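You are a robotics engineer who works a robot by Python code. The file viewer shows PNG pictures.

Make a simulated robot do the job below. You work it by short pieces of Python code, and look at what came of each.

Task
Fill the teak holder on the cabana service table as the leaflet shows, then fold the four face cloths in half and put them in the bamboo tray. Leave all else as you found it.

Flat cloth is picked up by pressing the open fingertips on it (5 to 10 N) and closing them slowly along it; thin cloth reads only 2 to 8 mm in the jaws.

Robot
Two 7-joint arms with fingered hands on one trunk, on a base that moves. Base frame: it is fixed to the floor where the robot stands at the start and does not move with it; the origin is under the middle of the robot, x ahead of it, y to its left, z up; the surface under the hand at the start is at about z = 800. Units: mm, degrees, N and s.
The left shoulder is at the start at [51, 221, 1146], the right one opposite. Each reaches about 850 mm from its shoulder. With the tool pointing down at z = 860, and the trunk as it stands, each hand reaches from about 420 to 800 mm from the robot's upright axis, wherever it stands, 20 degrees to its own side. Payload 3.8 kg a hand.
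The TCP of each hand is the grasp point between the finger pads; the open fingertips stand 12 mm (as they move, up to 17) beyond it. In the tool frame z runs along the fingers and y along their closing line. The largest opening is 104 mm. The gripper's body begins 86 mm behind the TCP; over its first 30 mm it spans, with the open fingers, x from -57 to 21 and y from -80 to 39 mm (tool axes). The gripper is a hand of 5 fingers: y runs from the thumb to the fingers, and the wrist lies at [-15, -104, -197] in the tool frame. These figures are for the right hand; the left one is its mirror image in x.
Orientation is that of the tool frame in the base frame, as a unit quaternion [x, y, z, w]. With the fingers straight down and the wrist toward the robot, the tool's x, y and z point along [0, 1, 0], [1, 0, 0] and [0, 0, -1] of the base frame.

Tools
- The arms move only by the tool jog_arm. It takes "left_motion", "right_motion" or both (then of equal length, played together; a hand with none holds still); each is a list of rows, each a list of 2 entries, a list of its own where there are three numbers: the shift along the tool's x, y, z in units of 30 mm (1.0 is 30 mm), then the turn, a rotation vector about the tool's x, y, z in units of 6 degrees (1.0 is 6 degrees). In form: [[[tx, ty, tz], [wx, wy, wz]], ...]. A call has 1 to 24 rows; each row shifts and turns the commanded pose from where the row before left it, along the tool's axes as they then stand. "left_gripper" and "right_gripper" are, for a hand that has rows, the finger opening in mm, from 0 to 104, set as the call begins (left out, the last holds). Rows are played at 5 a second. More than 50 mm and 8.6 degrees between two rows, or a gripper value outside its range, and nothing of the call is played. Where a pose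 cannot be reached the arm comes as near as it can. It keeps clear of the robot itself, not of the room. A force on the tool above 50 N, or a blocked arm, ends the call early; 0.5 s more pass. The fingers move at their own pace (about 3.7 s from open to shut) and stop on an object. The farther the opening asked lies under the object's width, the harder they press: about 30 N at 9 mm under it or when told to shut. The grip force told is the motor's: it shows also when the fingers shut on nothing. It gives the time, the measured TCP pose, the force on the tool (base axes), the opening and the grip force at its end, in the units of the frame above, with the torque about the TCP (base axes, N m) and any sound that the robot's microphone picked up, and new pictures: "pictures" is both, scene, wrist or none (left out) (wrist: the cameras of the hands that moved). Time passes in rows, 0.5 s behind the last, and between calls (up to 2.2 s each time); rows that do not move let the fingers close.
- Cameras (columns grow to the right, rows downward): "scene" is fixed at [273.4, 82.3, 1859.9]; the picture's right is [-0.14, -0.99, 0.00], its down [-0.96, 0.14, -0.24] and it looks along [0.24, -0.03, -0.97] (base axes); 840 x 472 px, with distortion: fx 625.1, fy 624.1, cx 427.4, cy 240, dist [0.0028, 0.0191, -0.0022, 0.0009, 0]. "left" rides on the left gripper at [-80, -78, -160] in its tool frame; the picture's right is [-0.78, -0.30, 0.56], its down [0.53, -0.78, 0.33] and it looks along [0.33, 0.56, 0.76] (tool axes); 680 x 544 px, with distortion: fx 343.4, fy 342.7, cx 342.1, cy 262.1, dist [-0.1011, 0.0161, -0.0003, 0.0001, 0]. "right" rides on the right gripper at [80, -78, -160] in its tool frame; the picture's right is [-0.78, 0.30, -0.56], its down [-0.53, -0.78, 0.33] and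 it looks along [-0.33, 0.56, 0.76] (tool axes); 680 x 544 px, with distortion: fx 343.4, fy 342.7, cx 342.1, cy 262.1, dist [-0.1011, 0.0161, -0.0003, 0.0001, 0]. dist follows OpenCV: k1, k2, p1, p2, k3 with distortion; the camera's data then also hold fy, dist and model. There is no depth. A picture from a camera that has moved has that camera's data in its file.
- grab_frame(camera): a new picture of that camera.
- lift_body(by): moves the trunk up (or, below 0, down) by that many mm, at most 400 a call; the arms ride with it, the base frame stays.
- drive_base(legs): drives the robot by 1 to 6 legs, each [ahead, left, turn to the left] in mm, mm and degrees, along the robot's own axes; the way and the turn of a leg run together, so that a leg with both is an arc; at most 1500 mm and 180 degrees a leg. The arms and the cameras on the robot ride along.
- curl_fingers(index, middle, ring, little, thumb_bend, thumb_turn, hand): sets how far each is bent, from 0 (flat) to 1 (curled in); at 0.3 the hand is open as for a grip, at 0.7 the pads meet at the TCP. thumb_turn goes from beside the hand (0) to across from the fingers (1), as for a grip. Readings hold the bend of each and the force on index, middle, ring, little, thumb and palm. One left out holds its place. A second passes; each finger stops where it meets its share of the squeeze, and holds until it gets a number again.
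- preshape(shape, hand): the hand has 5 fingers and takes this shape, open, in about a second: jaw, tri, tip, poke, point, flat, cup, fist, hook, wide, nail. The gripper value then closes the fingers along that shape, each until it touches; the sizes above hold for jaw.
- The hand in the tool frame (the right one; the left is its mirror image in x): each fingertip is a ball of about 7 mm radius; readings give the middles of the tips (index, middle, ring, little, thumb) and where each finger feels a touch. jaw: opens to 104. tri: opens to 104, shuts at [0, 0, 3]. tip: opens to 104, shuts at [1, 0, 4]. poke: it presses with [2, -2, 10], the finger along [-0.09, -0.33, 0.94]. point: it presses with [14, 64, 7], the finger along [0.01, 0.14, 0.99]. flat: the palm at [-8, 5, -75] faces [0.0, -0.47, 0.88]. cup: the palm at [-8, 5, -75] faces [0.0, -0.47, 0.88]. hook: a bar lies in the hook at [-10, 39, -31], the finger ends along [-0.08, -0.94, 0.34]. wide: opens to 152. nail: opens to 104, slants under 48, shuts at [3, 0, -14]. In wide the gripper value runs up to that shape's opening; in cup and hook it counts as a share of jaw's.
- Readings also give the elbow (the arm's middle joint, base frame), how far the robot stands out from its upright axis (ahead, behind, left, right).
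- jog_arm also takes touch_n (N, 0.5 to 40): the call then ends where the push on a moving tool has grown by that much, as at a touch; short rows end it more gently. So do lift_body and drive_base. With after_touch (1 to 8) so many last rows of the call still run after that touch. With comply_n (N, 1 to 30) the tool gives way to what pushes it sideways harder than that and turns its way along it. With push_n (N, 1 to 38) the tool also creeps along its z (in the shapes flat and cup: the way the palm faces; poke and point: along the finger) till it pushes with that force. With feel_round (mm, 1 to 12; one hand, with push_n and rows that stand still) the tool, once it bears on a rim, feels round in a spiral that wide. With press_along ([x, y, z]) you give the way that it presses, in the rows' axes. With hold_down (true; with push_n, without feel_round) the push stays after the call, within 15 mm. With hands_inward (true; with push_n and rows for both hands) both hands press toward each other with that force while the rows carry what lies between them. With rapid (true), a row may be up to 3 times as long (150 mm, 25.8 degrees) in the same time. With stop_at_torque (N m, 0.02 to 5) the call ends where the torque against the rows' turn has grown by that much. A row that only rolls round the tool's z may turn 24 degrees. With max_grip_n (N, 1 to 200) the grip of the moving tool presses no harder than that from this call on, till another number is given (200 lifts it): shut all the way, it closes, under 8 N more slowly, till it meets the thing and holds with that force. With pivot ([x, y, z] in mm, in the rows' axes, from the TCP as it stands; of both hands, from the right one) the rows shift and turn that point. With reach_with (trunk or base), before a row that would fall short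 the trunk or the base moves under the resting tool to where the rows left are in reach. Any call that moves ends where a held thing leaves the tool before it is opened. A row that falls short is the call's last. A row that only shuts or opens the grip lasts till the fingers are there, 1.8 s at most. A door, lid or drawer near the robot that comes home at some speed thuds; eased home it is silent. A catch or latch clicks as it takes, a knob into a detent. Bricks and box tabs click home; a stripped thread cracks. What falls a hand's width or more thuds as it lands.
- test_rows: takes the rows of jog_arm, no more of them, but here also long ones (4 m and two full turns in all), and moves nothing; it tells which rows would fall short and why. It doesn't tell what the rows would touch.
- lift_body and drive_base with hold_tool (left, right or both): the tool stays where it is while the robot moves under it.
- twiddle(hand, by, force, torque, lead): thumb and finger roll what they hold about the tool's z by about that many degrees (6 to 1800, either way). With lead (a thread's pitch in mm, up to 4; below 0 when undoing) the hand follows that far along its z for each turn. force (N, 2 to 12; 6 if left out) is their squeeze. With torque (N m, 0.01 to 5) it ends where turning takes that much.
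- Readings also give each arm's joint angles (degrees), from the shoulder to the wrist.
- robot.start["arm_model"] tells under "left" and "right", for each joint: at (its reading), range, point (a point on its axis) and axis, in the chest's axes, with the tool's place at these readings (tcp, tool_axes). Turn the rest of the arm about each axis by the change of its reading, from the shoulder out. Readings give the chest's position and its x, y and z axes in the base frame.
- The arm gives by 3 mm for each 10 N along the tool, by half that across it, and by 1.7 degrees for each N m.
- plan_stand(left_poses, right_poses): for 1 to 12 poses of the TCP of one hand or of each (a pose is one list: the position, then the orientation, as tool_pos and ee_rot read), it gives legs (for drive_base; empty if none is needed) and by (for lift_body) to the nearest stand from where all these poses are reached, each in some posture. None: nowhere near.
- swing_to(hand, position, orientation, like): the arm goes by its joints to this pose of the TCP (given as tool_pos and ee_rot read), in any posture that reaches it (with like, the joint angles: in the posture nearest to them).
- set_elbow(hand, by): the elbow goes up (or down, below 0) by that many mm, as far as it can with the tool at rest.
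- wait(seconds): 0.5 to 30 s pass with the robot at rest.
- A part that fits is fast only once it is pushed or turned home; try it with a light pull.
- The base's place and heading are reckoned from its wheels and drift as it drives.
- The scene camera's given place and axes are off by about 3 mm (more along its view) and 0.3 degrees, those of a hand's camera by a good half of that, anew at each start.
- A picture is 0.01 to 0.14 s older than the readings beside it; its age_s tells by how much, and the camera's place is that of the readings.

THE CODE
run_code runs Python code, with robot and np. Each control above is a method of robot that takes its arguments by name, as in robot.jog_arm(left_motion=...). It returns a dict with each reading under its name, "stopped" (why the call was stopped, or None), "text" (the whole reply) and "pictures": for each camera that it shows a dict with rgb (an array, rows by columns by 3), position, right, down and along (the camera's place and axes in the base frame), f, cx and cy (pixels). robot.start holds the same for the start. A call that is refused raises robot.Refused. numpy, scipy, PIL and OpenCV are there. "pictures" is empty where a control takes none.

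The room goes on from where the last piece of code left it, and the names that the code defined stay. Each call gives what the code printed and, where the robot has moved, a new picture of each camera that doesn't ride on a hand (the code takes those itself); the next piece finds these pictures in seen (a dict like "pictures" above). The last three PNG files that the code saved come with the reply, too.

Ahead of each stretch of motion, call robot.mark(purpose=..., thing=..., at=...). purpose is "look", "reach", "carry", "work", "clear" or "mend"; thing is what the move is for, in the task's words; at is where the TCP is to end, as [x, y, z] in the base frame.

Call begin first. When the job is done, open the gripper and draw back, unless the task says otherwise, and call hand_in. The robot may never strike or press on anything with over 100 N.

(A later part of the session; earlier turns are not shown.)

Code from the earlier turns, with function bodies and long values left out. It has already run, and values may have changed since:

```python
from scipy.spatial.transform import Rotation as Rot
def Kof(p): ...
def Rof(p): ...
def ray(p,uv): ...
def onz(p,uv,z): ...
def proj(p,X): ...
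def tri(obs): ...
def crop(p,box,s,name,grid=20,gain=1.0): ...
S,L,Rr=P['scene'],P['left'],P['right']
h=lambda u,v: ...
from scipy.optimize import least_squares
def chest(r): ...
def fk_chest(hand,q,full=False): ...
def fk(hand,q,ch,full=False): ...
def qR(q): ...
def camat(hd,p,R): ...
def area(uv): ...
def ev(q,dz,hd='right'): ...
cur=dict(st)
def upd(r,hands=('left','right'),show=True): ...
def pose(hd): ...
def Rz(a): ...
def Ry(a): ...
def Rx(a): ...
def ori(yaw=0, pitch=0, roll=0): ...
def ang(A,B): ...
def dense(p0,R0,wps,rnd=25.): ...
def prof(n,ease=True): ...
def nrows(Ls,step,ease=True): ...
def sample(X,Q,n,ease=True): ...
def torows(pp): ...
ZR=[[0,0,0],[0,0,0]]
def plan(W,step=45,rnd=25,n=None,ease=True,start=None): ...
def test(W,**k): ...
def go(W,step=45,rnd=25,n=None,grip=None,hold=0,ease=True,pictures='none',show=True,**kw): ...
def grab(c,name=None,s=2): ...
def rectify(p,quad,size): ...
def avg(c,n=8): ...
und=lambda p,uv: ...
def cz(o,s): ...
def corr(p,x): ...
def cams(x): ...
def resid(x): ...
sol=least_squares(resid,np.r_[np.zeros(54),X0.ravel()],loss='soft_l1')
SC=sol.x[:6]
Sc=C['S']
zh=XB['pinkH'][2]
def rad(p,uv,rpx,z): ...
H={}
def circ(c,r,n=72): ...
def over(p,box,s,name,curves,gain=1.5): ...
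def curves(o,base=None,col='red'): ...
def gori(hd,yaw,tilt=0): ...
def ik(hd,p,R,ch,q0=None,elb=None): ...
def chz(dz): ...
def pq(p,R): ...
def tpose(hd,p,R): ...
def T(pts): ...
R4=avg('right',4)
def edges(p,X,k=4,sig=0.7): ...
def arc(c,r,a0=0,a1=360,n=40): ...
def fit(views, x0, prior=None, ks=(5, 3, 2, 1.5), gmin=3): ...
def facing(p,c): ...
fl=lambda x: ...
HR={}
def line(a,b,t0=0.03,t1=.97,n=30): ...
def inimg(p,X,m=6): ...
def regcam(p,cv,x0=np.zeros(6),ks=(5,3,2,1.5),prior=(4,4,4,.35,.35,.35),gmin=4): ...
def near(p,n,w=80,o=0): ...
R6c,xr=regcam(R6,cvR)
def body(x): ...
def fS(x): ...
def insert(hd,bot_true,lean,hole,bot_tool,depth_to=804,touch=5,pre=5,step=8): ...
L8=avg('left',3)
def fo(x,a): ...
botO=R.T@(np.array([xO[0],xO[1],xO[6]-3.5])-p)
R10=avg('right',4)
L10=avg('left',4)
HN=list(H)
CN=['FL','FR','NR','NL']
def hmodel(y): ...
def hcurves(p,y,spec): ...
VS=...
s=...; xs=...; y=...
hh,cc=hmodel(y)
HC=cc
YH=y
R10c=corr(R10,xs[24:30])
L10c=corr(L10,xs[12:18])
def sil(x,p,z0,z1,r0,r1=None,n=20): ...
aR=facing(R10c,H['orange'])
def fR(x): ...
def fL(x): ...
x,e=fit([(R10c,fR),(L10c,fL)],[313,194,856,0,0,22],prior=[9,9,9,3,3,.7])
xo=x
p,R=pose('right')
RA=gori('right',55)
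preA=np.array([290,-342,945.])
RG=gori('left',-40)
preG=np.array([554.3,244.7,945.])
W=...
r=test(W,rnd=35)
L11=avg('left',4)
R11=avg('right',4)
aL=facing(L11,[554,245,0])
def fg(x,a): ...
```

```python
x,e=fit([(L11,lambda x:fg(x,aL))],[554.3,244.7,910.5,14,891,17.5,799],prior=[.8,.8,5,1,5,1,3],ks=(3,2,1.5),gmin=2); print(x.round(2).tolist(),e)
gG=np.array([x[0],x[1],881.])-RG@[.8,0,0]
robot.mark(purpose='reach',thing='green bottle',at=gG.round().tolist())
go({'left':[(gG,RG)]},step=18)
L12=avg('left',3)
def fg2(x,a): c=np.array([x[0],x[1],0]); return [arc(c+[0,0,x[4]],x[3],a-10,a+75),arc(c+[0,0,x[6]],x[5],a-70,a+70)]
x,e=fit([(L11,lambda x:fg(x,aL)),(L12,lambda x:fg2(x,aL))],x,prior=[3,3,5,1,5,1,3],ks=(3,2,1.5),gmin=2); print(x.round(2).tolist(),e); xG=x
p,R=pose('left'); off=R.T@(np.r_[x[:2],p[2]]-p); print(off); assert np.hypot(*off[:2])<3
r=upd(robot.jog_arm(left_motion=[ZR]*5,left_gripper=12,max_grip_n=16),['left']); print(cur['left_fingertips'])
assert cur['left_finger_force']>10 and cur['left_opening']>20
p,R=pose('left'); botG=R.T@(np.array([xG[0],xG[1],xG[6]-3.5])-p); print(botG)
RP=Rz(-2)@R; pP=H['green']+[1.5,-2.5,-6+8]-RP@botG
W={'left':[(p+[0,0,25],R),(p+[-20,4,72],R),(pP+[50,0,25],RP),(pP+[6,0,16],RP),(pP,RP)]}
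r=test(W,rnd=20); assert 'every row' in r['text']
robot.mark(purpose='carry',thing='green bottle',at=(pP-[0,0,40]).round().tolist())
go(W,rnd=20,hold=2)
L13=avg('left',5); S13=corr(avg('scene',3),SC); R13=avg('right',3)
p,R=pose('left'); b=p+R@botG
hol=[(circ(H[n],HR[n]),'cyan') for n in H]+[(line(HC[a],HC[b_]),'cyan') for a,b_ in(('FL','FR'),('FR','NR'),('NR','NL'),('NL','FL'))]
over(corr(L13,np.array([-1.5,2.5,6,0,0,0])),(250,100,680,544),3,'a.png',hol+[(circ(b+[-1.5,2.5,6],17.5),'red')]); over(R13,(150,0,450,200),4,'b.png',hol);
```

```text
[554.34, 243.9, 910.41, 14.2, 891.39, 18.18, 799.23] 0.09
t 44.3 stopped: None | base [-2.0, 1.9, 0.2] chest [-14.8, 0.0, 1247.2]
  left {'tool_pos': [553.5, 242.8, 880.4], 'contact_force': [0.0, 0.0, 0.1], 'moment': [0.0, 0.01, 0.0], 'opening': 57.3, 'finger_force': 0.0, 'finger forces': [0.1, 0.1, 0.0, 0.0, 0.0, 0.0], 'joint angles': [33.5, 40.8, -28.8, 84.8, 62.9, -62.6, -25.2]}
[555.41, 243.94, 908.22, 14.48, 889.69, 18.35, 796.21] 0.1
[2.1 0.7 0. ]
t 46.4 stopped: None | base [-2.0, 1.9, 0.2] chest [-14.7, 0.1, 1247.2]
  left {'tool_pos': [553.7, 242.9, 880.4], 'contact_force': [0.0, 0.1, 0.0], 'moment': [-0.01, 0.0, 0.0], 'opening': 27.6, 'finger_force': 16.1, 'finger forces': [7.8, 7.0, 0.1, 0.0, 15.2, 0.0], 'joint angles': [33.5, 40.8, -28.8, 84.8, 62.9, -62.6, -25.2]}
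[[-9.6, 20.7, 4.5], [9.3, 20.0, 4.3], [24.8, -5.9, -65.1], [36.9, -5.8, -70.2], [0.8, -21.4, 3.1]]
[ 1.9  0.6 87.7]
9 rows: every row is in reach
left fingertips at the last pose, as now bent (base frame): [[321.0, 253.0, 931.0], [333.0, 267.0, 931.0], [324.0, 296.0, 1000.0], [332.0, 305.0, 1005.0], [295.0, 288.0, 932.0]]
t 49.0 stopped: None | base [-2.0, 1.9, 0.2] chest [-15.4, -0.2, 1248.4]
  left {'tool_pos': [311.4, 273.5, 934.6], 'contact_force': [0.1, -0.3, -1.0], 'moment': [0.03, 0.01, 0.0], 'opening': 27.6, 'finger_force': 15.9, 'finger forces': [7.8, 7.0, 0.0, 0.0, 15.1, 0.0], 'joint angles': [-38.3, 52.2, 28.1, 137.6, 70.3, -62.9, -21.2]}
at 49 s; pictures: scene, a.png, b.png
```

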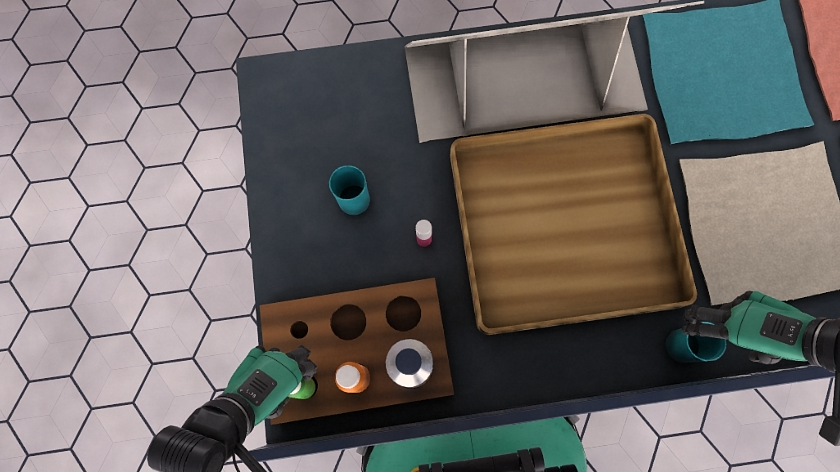

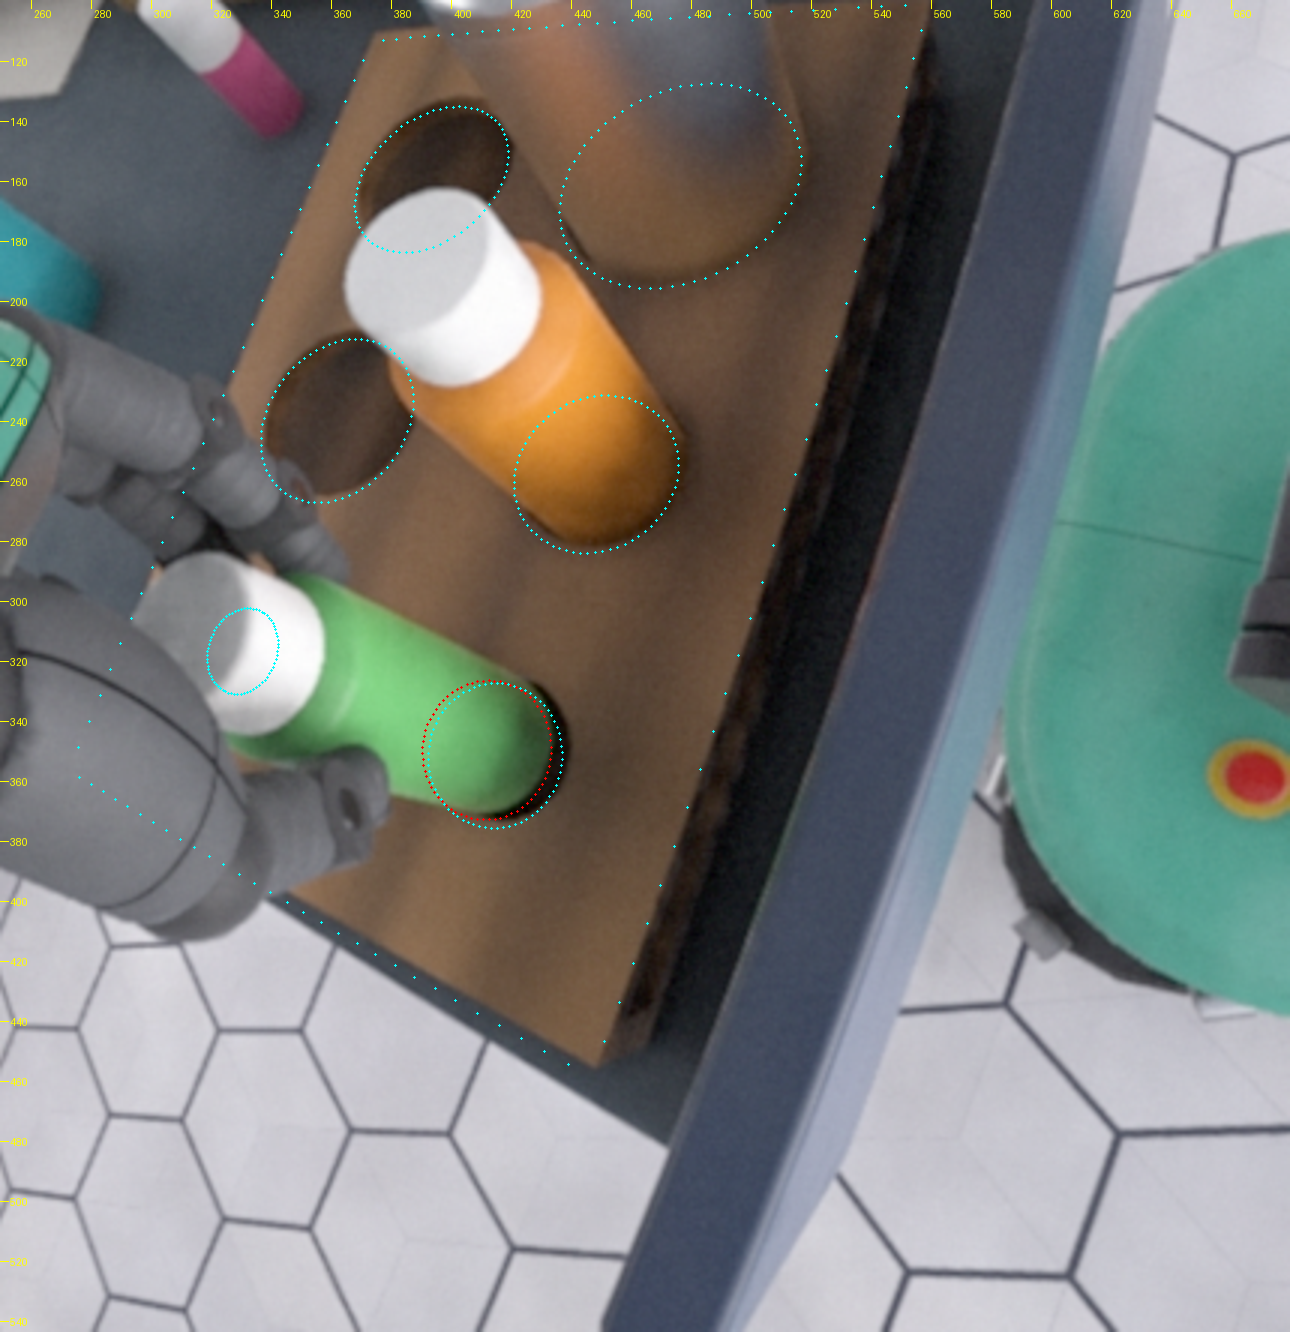

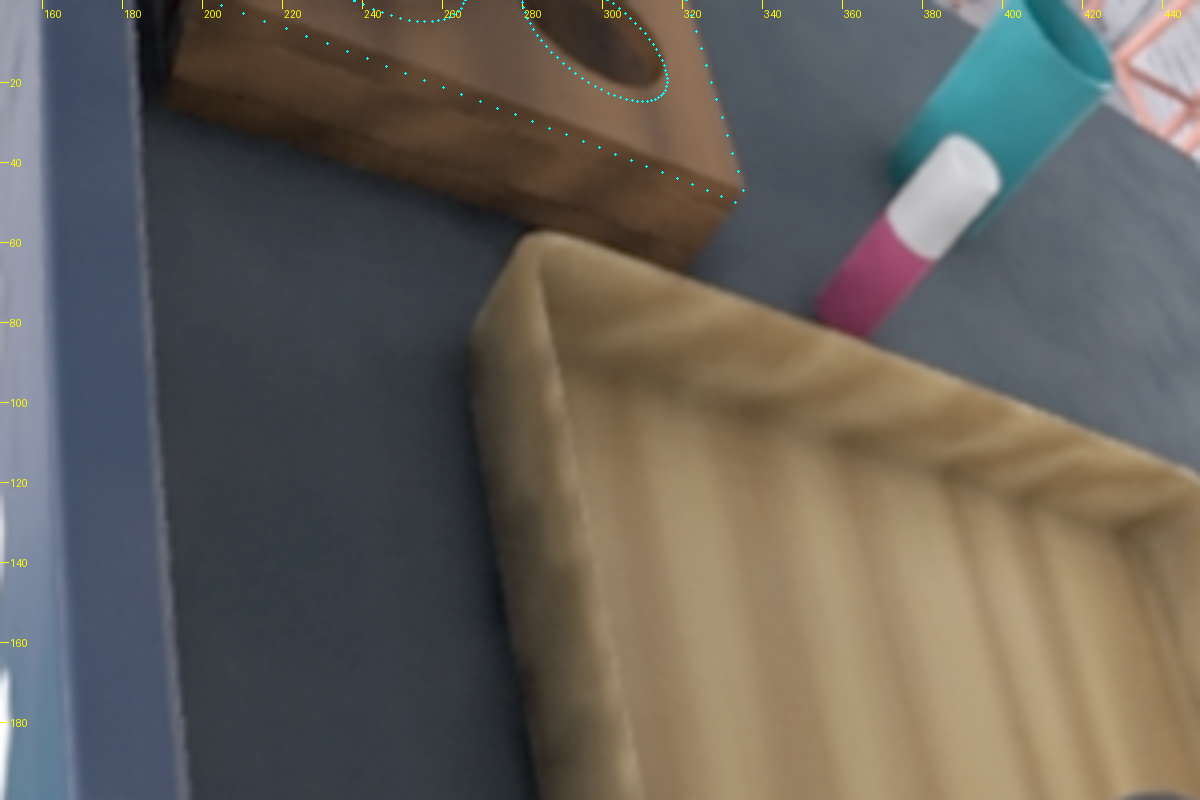

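```python
sp=[('green',60,0),('cupB',85),('cupA',35,55),('FL','FR',.55,.97),('NL','NR',.03,.97),('FL','NL',.4,.97)]
cv=hcurves(L13,YH,sp)
L13c,xl=regcam(L13,cv,x0=[-3,-1,6,0,0,0]); print(xl.round(2).tolist())
aL=facing(L13c,H['green']); aS=facing(S13,H['green'])
p,R=pose('left'); b=p+R@botG; bt=L13c['position']+Rof(L13c)@Rof(L13).T@(b-L13['position']); print('predicted',bt)
def fL(x): B=body(x); return [B(3.5,x[5],aL-70,aL+70),B(97,14.4,aL-75,aL+75)]+[sil(x,L13c,10,70,x[5])[1],sil(x,L13c,8,35,x[5])[0]]
def fS(x): B=body(x); return [B(3.5,x[5],aS-65,aS+15)]
x,e=fit([(L13c,fL),(S13,fS)],np.r_[bt,0,0,18.1],prior=[9,9,1.5,3,3,.5]); print(x.round(2).tolist(),e,'hole',H['green']); xg=x
over(L13c,(260,130,560,470),4,'a.png',[(c,'red') for c in fL(x)]+[(c,'cyan') for c in cv]); over(S13,(275,355,335,410),14,'b.png',[(c,'red') for c in fS(x)]+[(circ(H[n],HR[n]),'cyan') for n in H]);
```

```text
[-4.24, -0.55, -0.91, 0.08, -1.11, 0.21]
predicted [313.6 274.4 848.2]
[315.23, 272.29, 843.64, 0.04, 2.05, 18.62] 0.11 hole [312.4 277.5 845. ]
at 49 s; pictures: a.png, b.png
```

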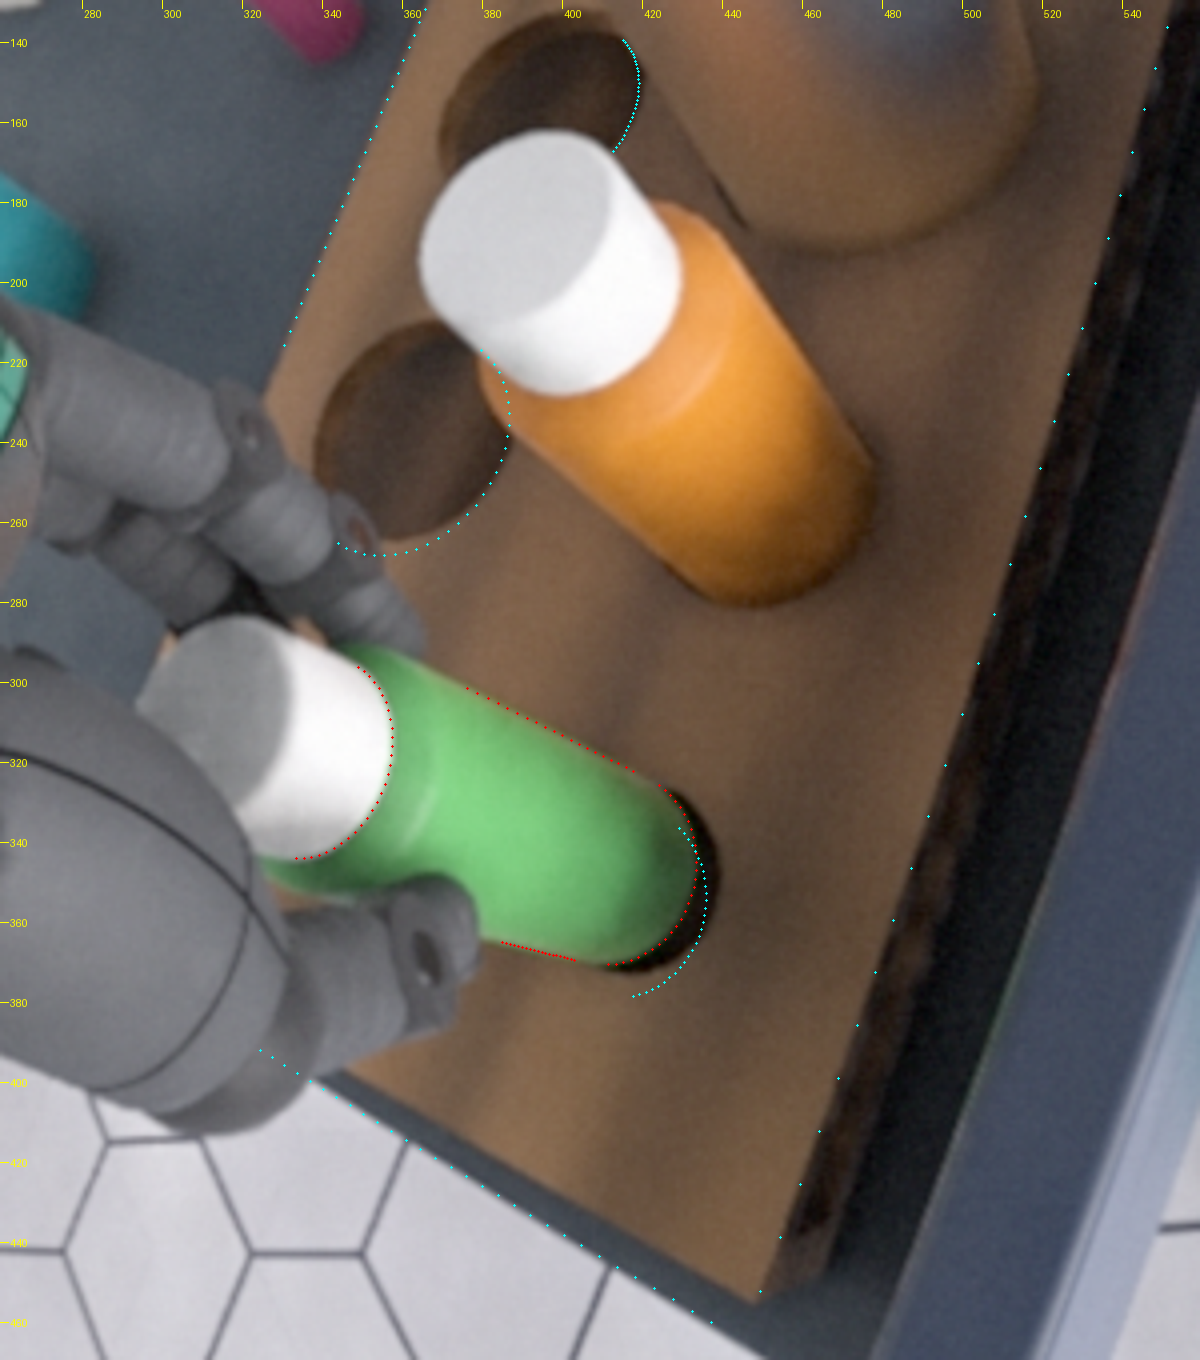

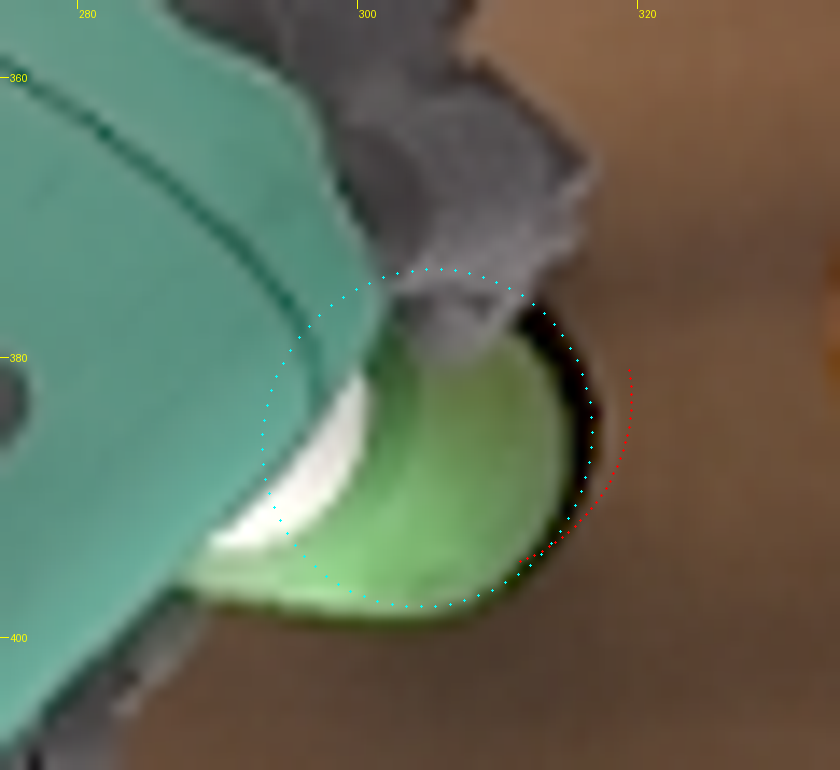

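```python
def initcam(p,pairs,x0=np.zeros(6),prior=(4,4,4,.3,.3,.3)):
    s=least_squares(lambda x:np.r_[np.concatenate([(proj(corr(p,x),X)[0]-uv)/.5 for X,uv in pairs]),(x-x0)/np.array(prior)],x0); return s.x
x0=initcam(L13,[(HC['NL'],(448.6,455)),(HC['FR'],(374.5,110.3))],np.array([-1,3,6,0,0,0.])); print(x0)
sp=[('green',65,0),('cupB',40,-30),('cupA',30,50),('FL','FR',.55,.97),('NL','NR',.03,.97),('FL','NL',.45,.97),('FR','NR',.02,.1)]
cv=hcurves(L13,YH,sp)
L13c,xl=regcam(L13,cv,x0=x0,ks=(2,1.5,1.2)); print(xl.round(2).tolist())
bt=L13c['position']+Rof(L13c)@Rof(L13).T@(b-L13['position']); print('predicted',bt)
def fS(x): B=body(x); return [B(3.5,x[5],aS-40,aS+10)]
x,e=fit([(L13c,fL),(S13,fS)],np.r_[bt,0,0,18.1],prior=[9,9,1.5,3,3,.5],ks=(2,1.2,1)); print(x.round(2).tolist(),e,'hole',H['green']); xg=x
over(L13c,(260,130,560,470),4,'a.png',[(c,'red') for c in fL(x)]+[(c,'cyan') for c in cv]); over(S13,(275,355,335,410),14,'b.png',[(c,'red') for c in fS(x)]+[(circ(H[n],HR[n]),'cyan') for n in H]);
```

```text
[-0.9  5.1  5.3  0.1  0.   0.1]
[-0.81, 2.55, 6.14, 0.46, -0.02, 0.2]
predicted [312.3 279.1 853.2]
[310.82, 276.58, 854.99, -1.28, 0.16, 17.62] 0.16 hole [312.4 277.5 845. ]
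at 49 s; pictures: a.png, b.png
```

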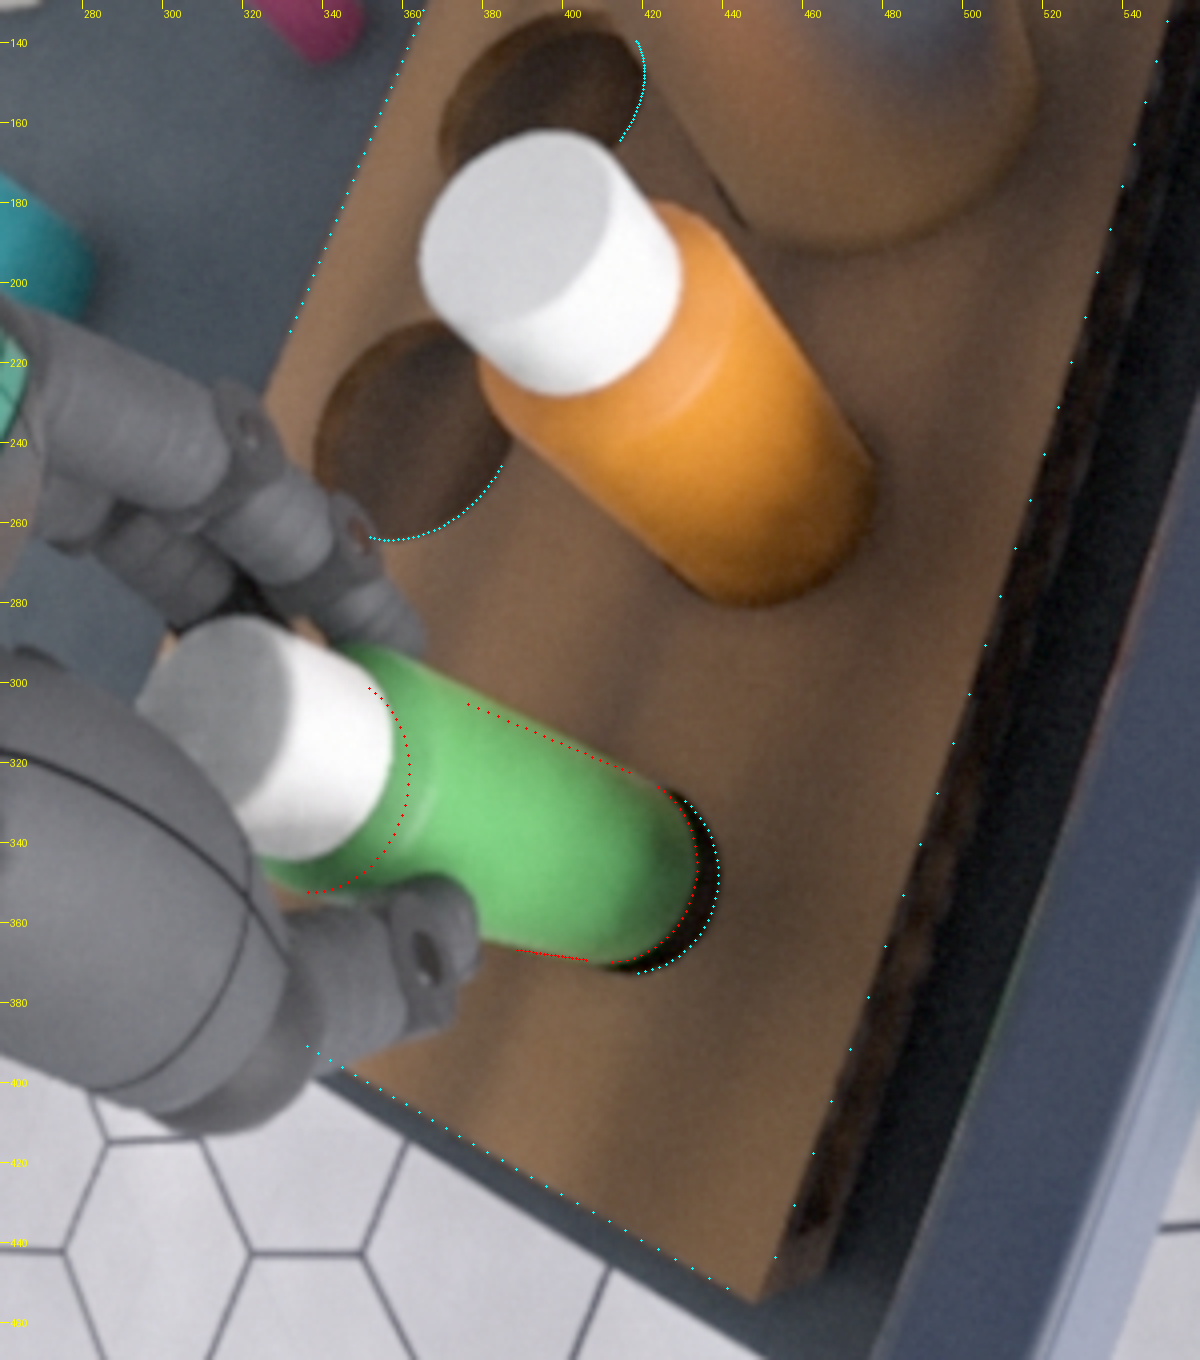

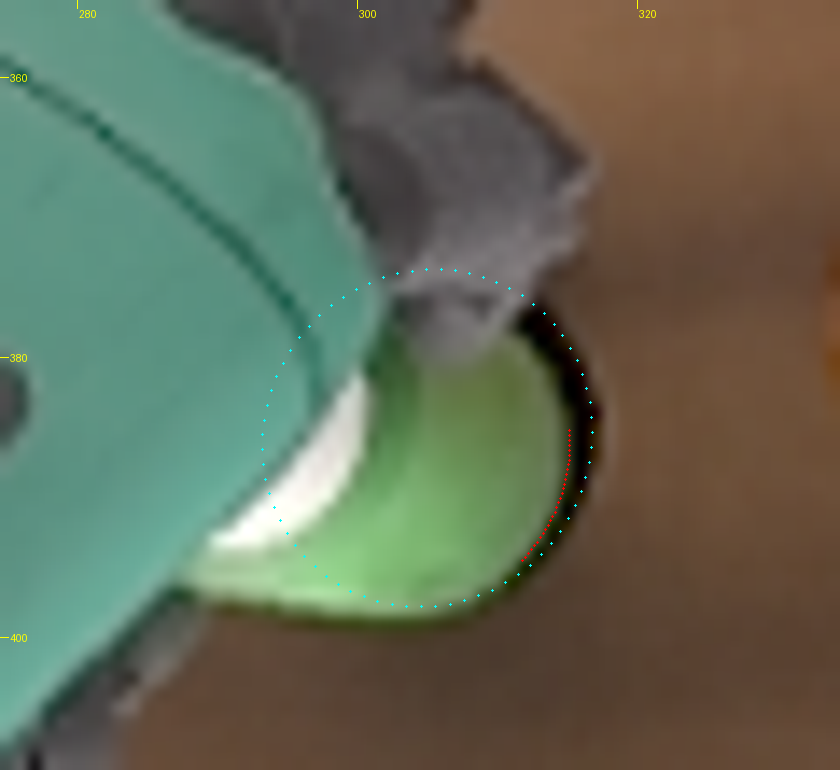

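```python
def fS(x): B=body(x); return [B(3.5,x[5],aS-55,aS+10)]
x,e=fit([(L13c,fL)],[311,276.6,855,0.3,0.5,17.8],prior=[9,9,1.5,3,3,.5],ks=(5,3,2,1)); print(x.round(2).tolist(),e)
x,e=fit([(L13c,fL),(S13,fS)],x,prior=[9,9,2,3,3,.5],ks=(1.5,1,1)); print(x.round(2).tolist(),e,'hole',H['green']); xg=x
over(L13c,(280,260,460,400),7,'a.png',[(c,'red') for c in fL(x)]+[(c,'cyan') for c in cv]); over(S13,(275,355,335,410),14,'b.png',[(c,'red') for c in fS(x)+sil(x,S13,5,90,x[5])]+[(circ(H[n],HR[n]),'cyan') for n in H]);
```

```text
[311.46, 276.83, 853.92, 0.41, 2.53, 18.19] 0.1
[311.08, 276.86, 854.82, 0.45, 2.42, 18.1] 0.1 hole [312.4 277.5 845. ]
at 49 s; pictures: a.png, b.png
```

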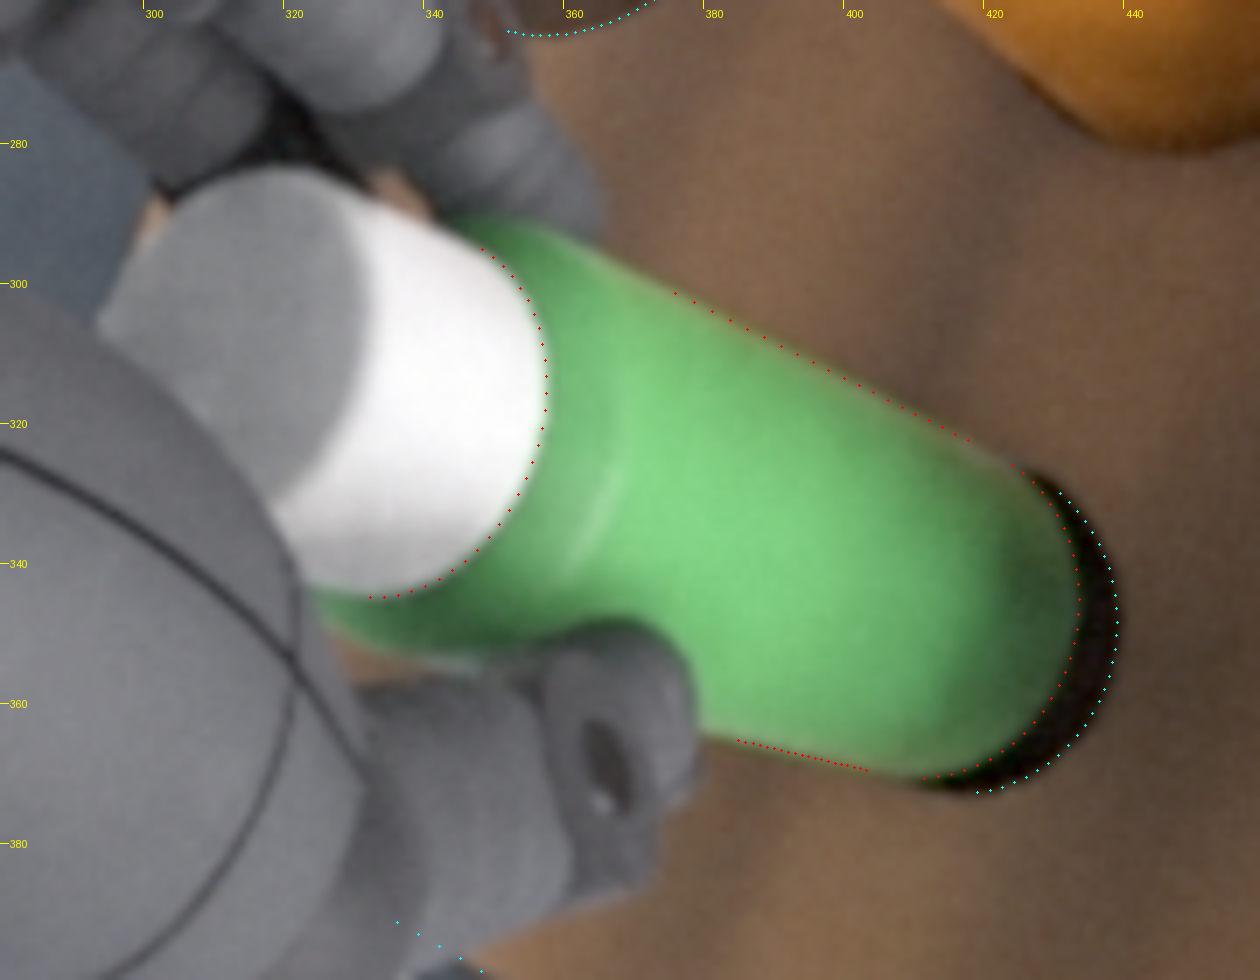

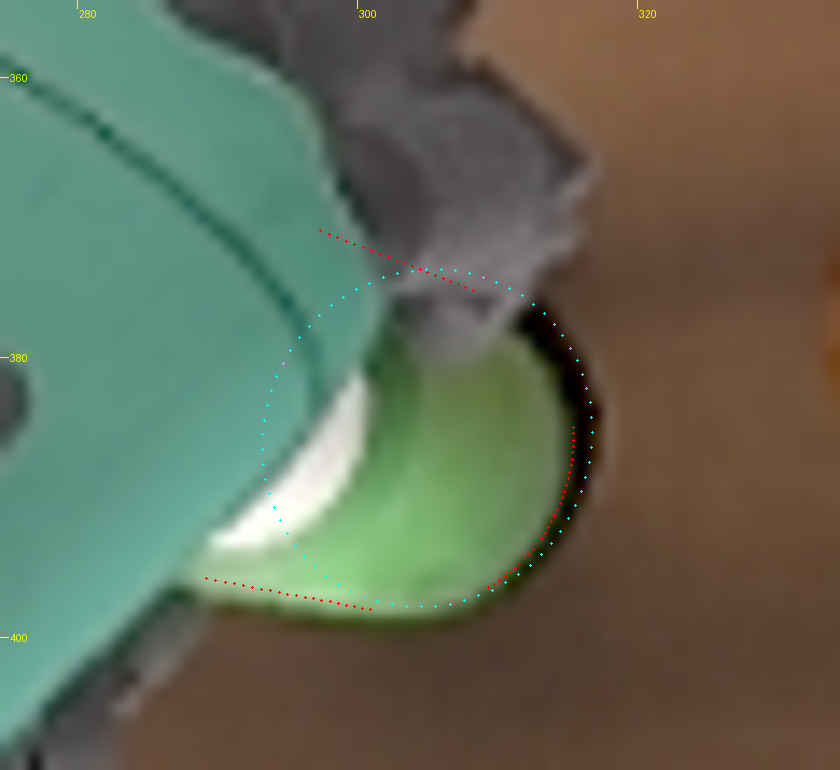

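```python
def fL(x): B=body(x); return [B(3.5,x[5],aL-70,aL+70),B(x[6],14.3,aL-75,aL+75)]+[sil(x,L13c,10,70,x[5])[1],sil(x,L13c,8,35,x[5])[0]]
def fS(x): B=body(x); return [B(3.5,x[5],aS-75,aS+20),sil(x,S13,5,80,x[5])[0],B(x[6],14.3,aS-55,aS+10)]
x,e=fit([(L13c,fL),(S13,fS)],[310.3,276.8,856.5,0.4,1.4,18,97],prior=[9,9,3,3,3,.5,3],ks=(1.5,1.2,1,1)); print(x.round(2).tolist(),e,'hole',H['green']); xg=x
over(L13c,(280,260,460,400),7,'a.png',[(c,'red') for c in fL(x)]+[(c,'cyan') for c in cv]); over(S13,(275,355,335,410),14,'b.png',[(c,'red') for c in fS(x)]+[(circ(H[n],HR[n]),'cyan') for n in H]);
```

```text
[310.24, 276.77, 856.83, 0.4, 2.07, 17.96, 97.09] 0.11 hole [312.4 277.5 845. ]
at 49 s; pictures: a.png, b.png
```

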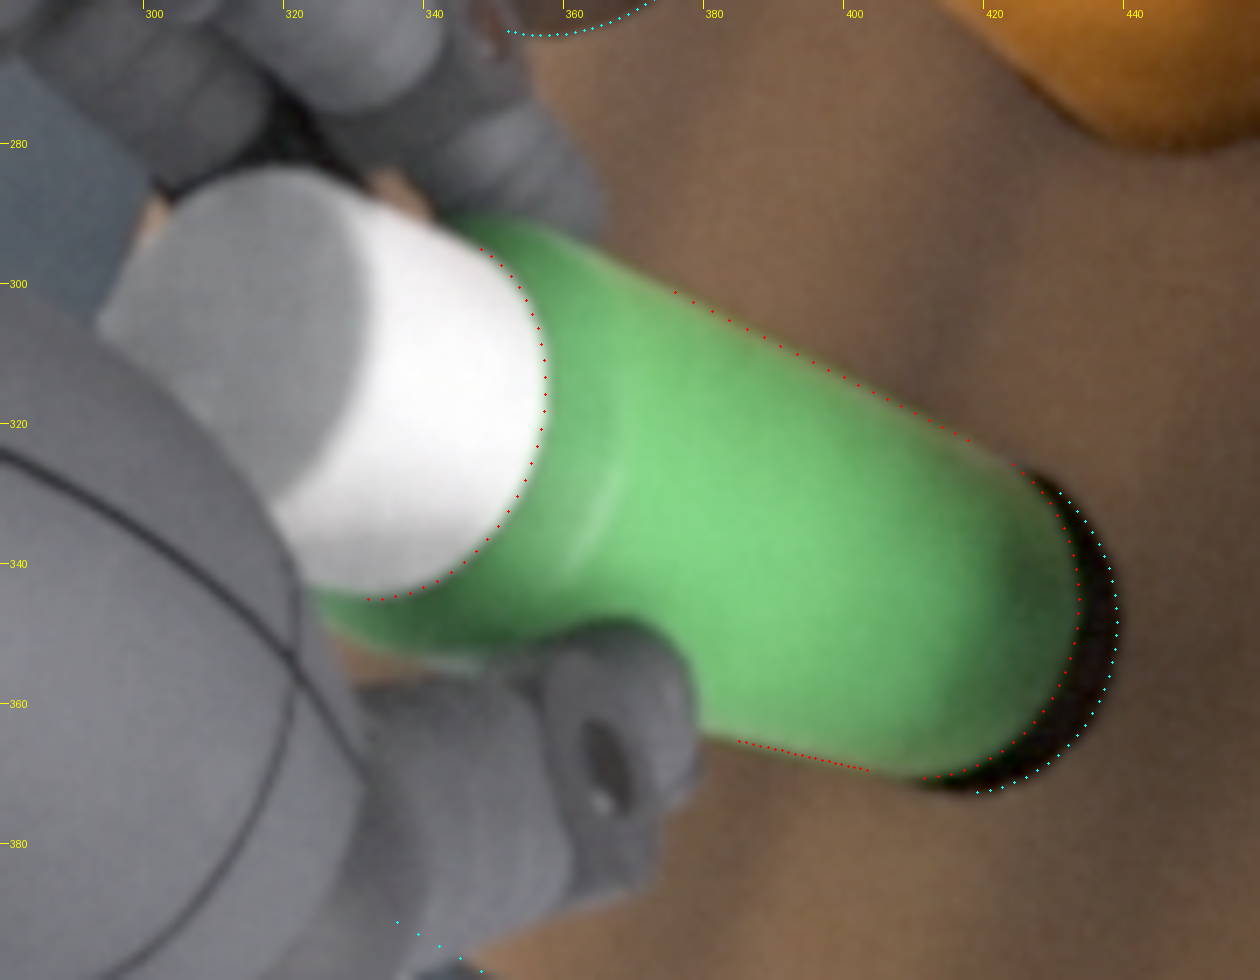

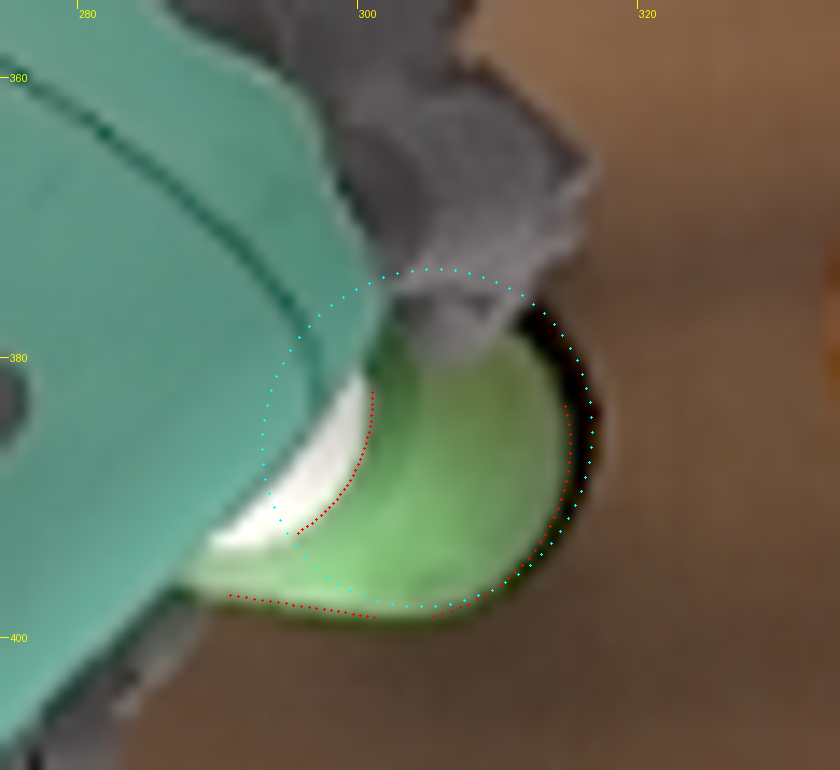

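```python
r=insert('left',xg[:3],(0.4,1.9),H['green'],botG,depth_to=806,touch=4)
crop(avg('left',2),(250,150,560,470),3.5,'a.png',gain=1.5)
```

```text
t 51.8 stopped: stopped in row 8 (left hand): the force on the tool changed by as much as was asked; the commanded pose now lies on the row's line, as far along as the tool got | base [-2.0, 1.9, 0.2] chest [-15.2, -0.2, 1248.4]
  left {'tool_pos': [311.7, 274.2, 892.7], 'contact_force': [-0.2, 0.0, -0.4], 'moment': [0.01, 0.04, -0.01], 'opening': 28.1, 'finger_force': 16.5, 'finger forces': [7.9, 7.4, 0.1, 0.1, 15.3, 0.0], 'joint angles': [-39.6, 49.3, 22.3, 134.0, 66.1, -56.2, -26.4]}
foot now at z 815.0 aim [310.7 274.8 883.7] | t: 51.8
left_tool_pos: [311.7, 274.2, 892.7]
left_ee_rot: [0.914, 0.406, 0.013, 0.01]
left_contact_force: [-0.2, 0.0, -0.4]
left_moment: [0.01, 0.04, -0.01]
left_opening: 28.1
left_finger_force: 16.5
left_shape: tri
left_bend: [0.6, 0.61, 1.0, 1.0, 0.58, 1.0]
left_finger forces: [7.9, 7.4, 0.1, 0.1,
at 52 s; pictures: scene, a.png
```

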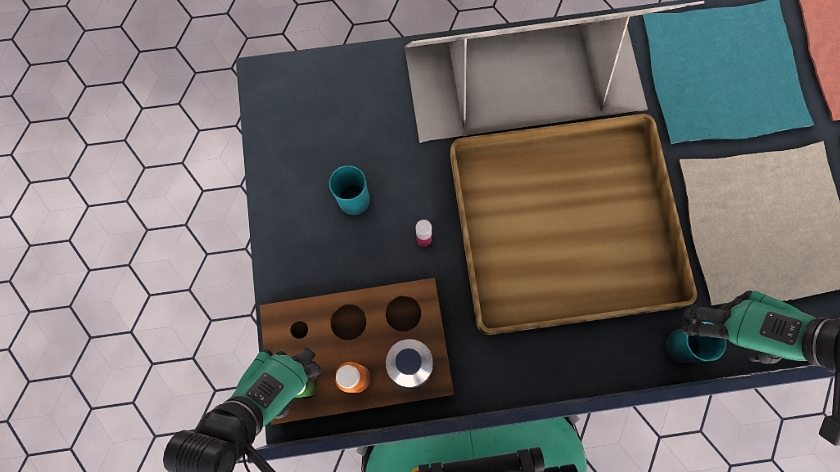

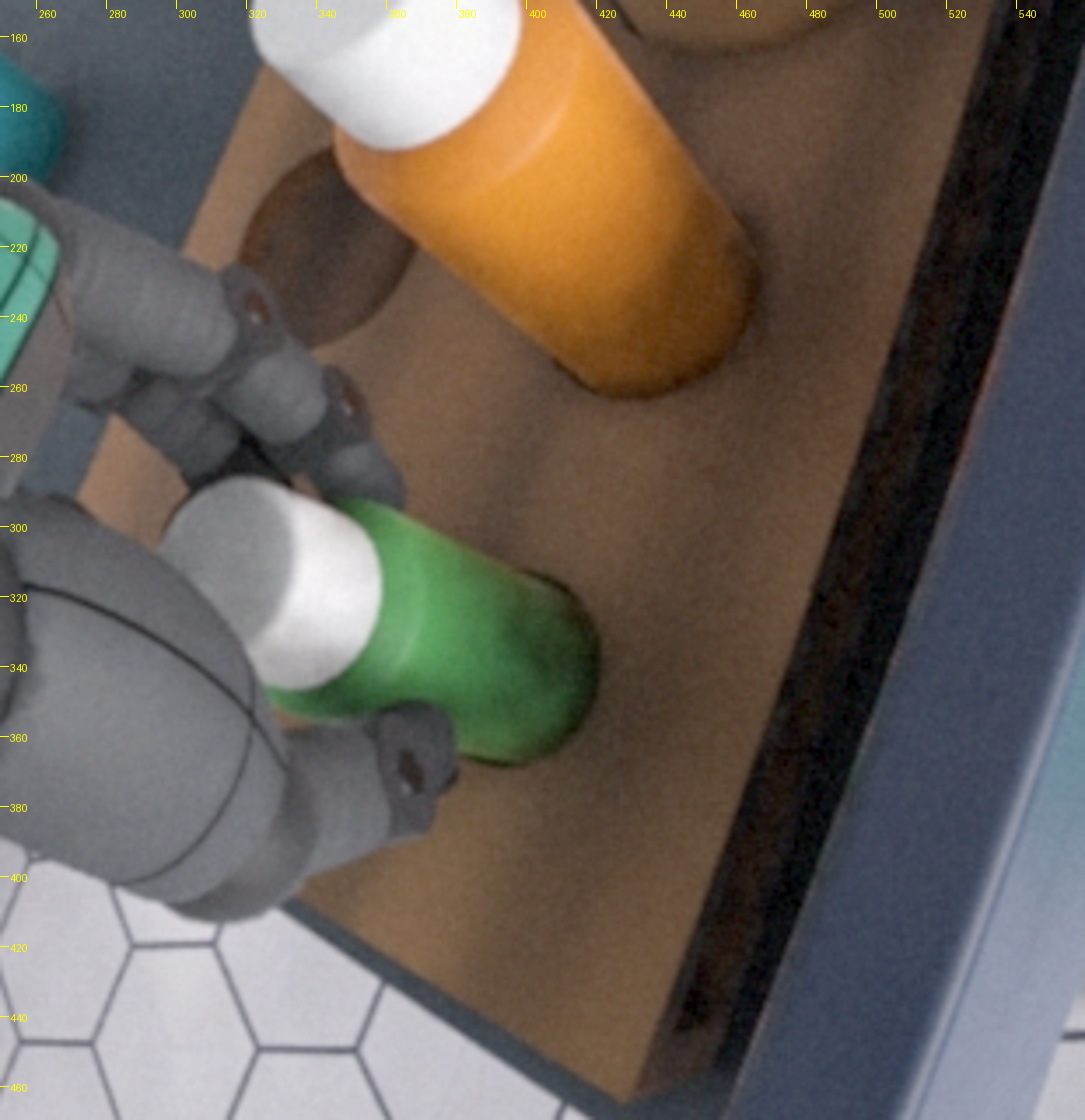

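```python
p,R=pose('left')
RB=gori('left',-45); preB=np.array([621.7,166.3,940.])
robot.mark(purpose='clear',thing='green bottle',at=preB.round().tolist())
upd(robot.jog_arm(left_motion=[ZR]*2,left_gripper=50),['left'])
W={'left':[(p+[0,0,30],R),(p+[8,2,62],R),(np.array([440,275,975.]),RB),(np.array([600,180,965.]),RB),(preB,RB)]}
r=test(W,rnd=25); assert 'every row' in r['text']
go(W,rnd=25)
aR=facing(R11,[290,-342,0])
def fc(x,a,full=True): c=np.array([x[0],x[1],0]); return [arc(c+[0,0,x[2]],x[3],a-(170 if full else 20),a+(170 if full else -130) if full else a-130),arc(c+[0,0,x[4]],x[5],a-70,a+70)]
R11=avg('right',3)
x,e=fit([(R11,lambda x:fc(x,aR))],[290,-342,902.5,29.7,808,26.5],prior=[1,1,5,.3,3,1],ks=(2,1.2,1),gmin=2); print(x.round(2).tolist(),e); xA=x
over(R11,(200,270,360,410),7,'a.png',[(c,'red') for c in fc(x,aR)],gain=2)
```

```text
t 53.6 stopped: None | base [-2.0, 1.9, 0.2] chest [-15.3, -0.3, 1248.4]
  left {'tool_pos': [310.7, 274.2, 892.5], 'contact_force': [-0.1, 0.0, 0.0], 'moment': [0.0, -0.02, 0.0], 'opening': 49.9, 'finger_force': 0.1, 'finger forces': [0.1, 0.1, 0.0, 0.1, 0.0, 0.0], 'joint angles': [-39.9, 49.1, 22.5, 134.1, 66.1, -56.1, -26.7]}
11 rows: every row is in reach
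left fingertips at the last pose, as now bent (base frame): [[639.0, 138.0, 936.0], [652.0, 151.0, 936.0], [635.0, 190.0, 995.0], [642.0, 198.0, 1002.0], [598.0, 191.0, 937.0]]
t 56.3 stopped: None | base [-2.0, 1.9, 0.2] chest [-15.1, -0.4, 1248.4]
  left {'tool_pos': [623.1, 166.8, 940.4], 'contact_force': [0.1, -0.1, 0.2], 'moment': [0.02, 0.02, 0.0], 'opening': 49.9, 'finger_force': 0.1, 'finger forces': [0.1, 0.0, 0.0, 0.0, 0.0, 0.0], 'joint angles': [53.1, 27.1, -36.5, 68.3, 61.0, -68.4, -27.1]}
[289.82, -341.13, 902.27, 29.89, 811.18, 27.27] 0.1
at 56 s; pictures: scene, a.png
```

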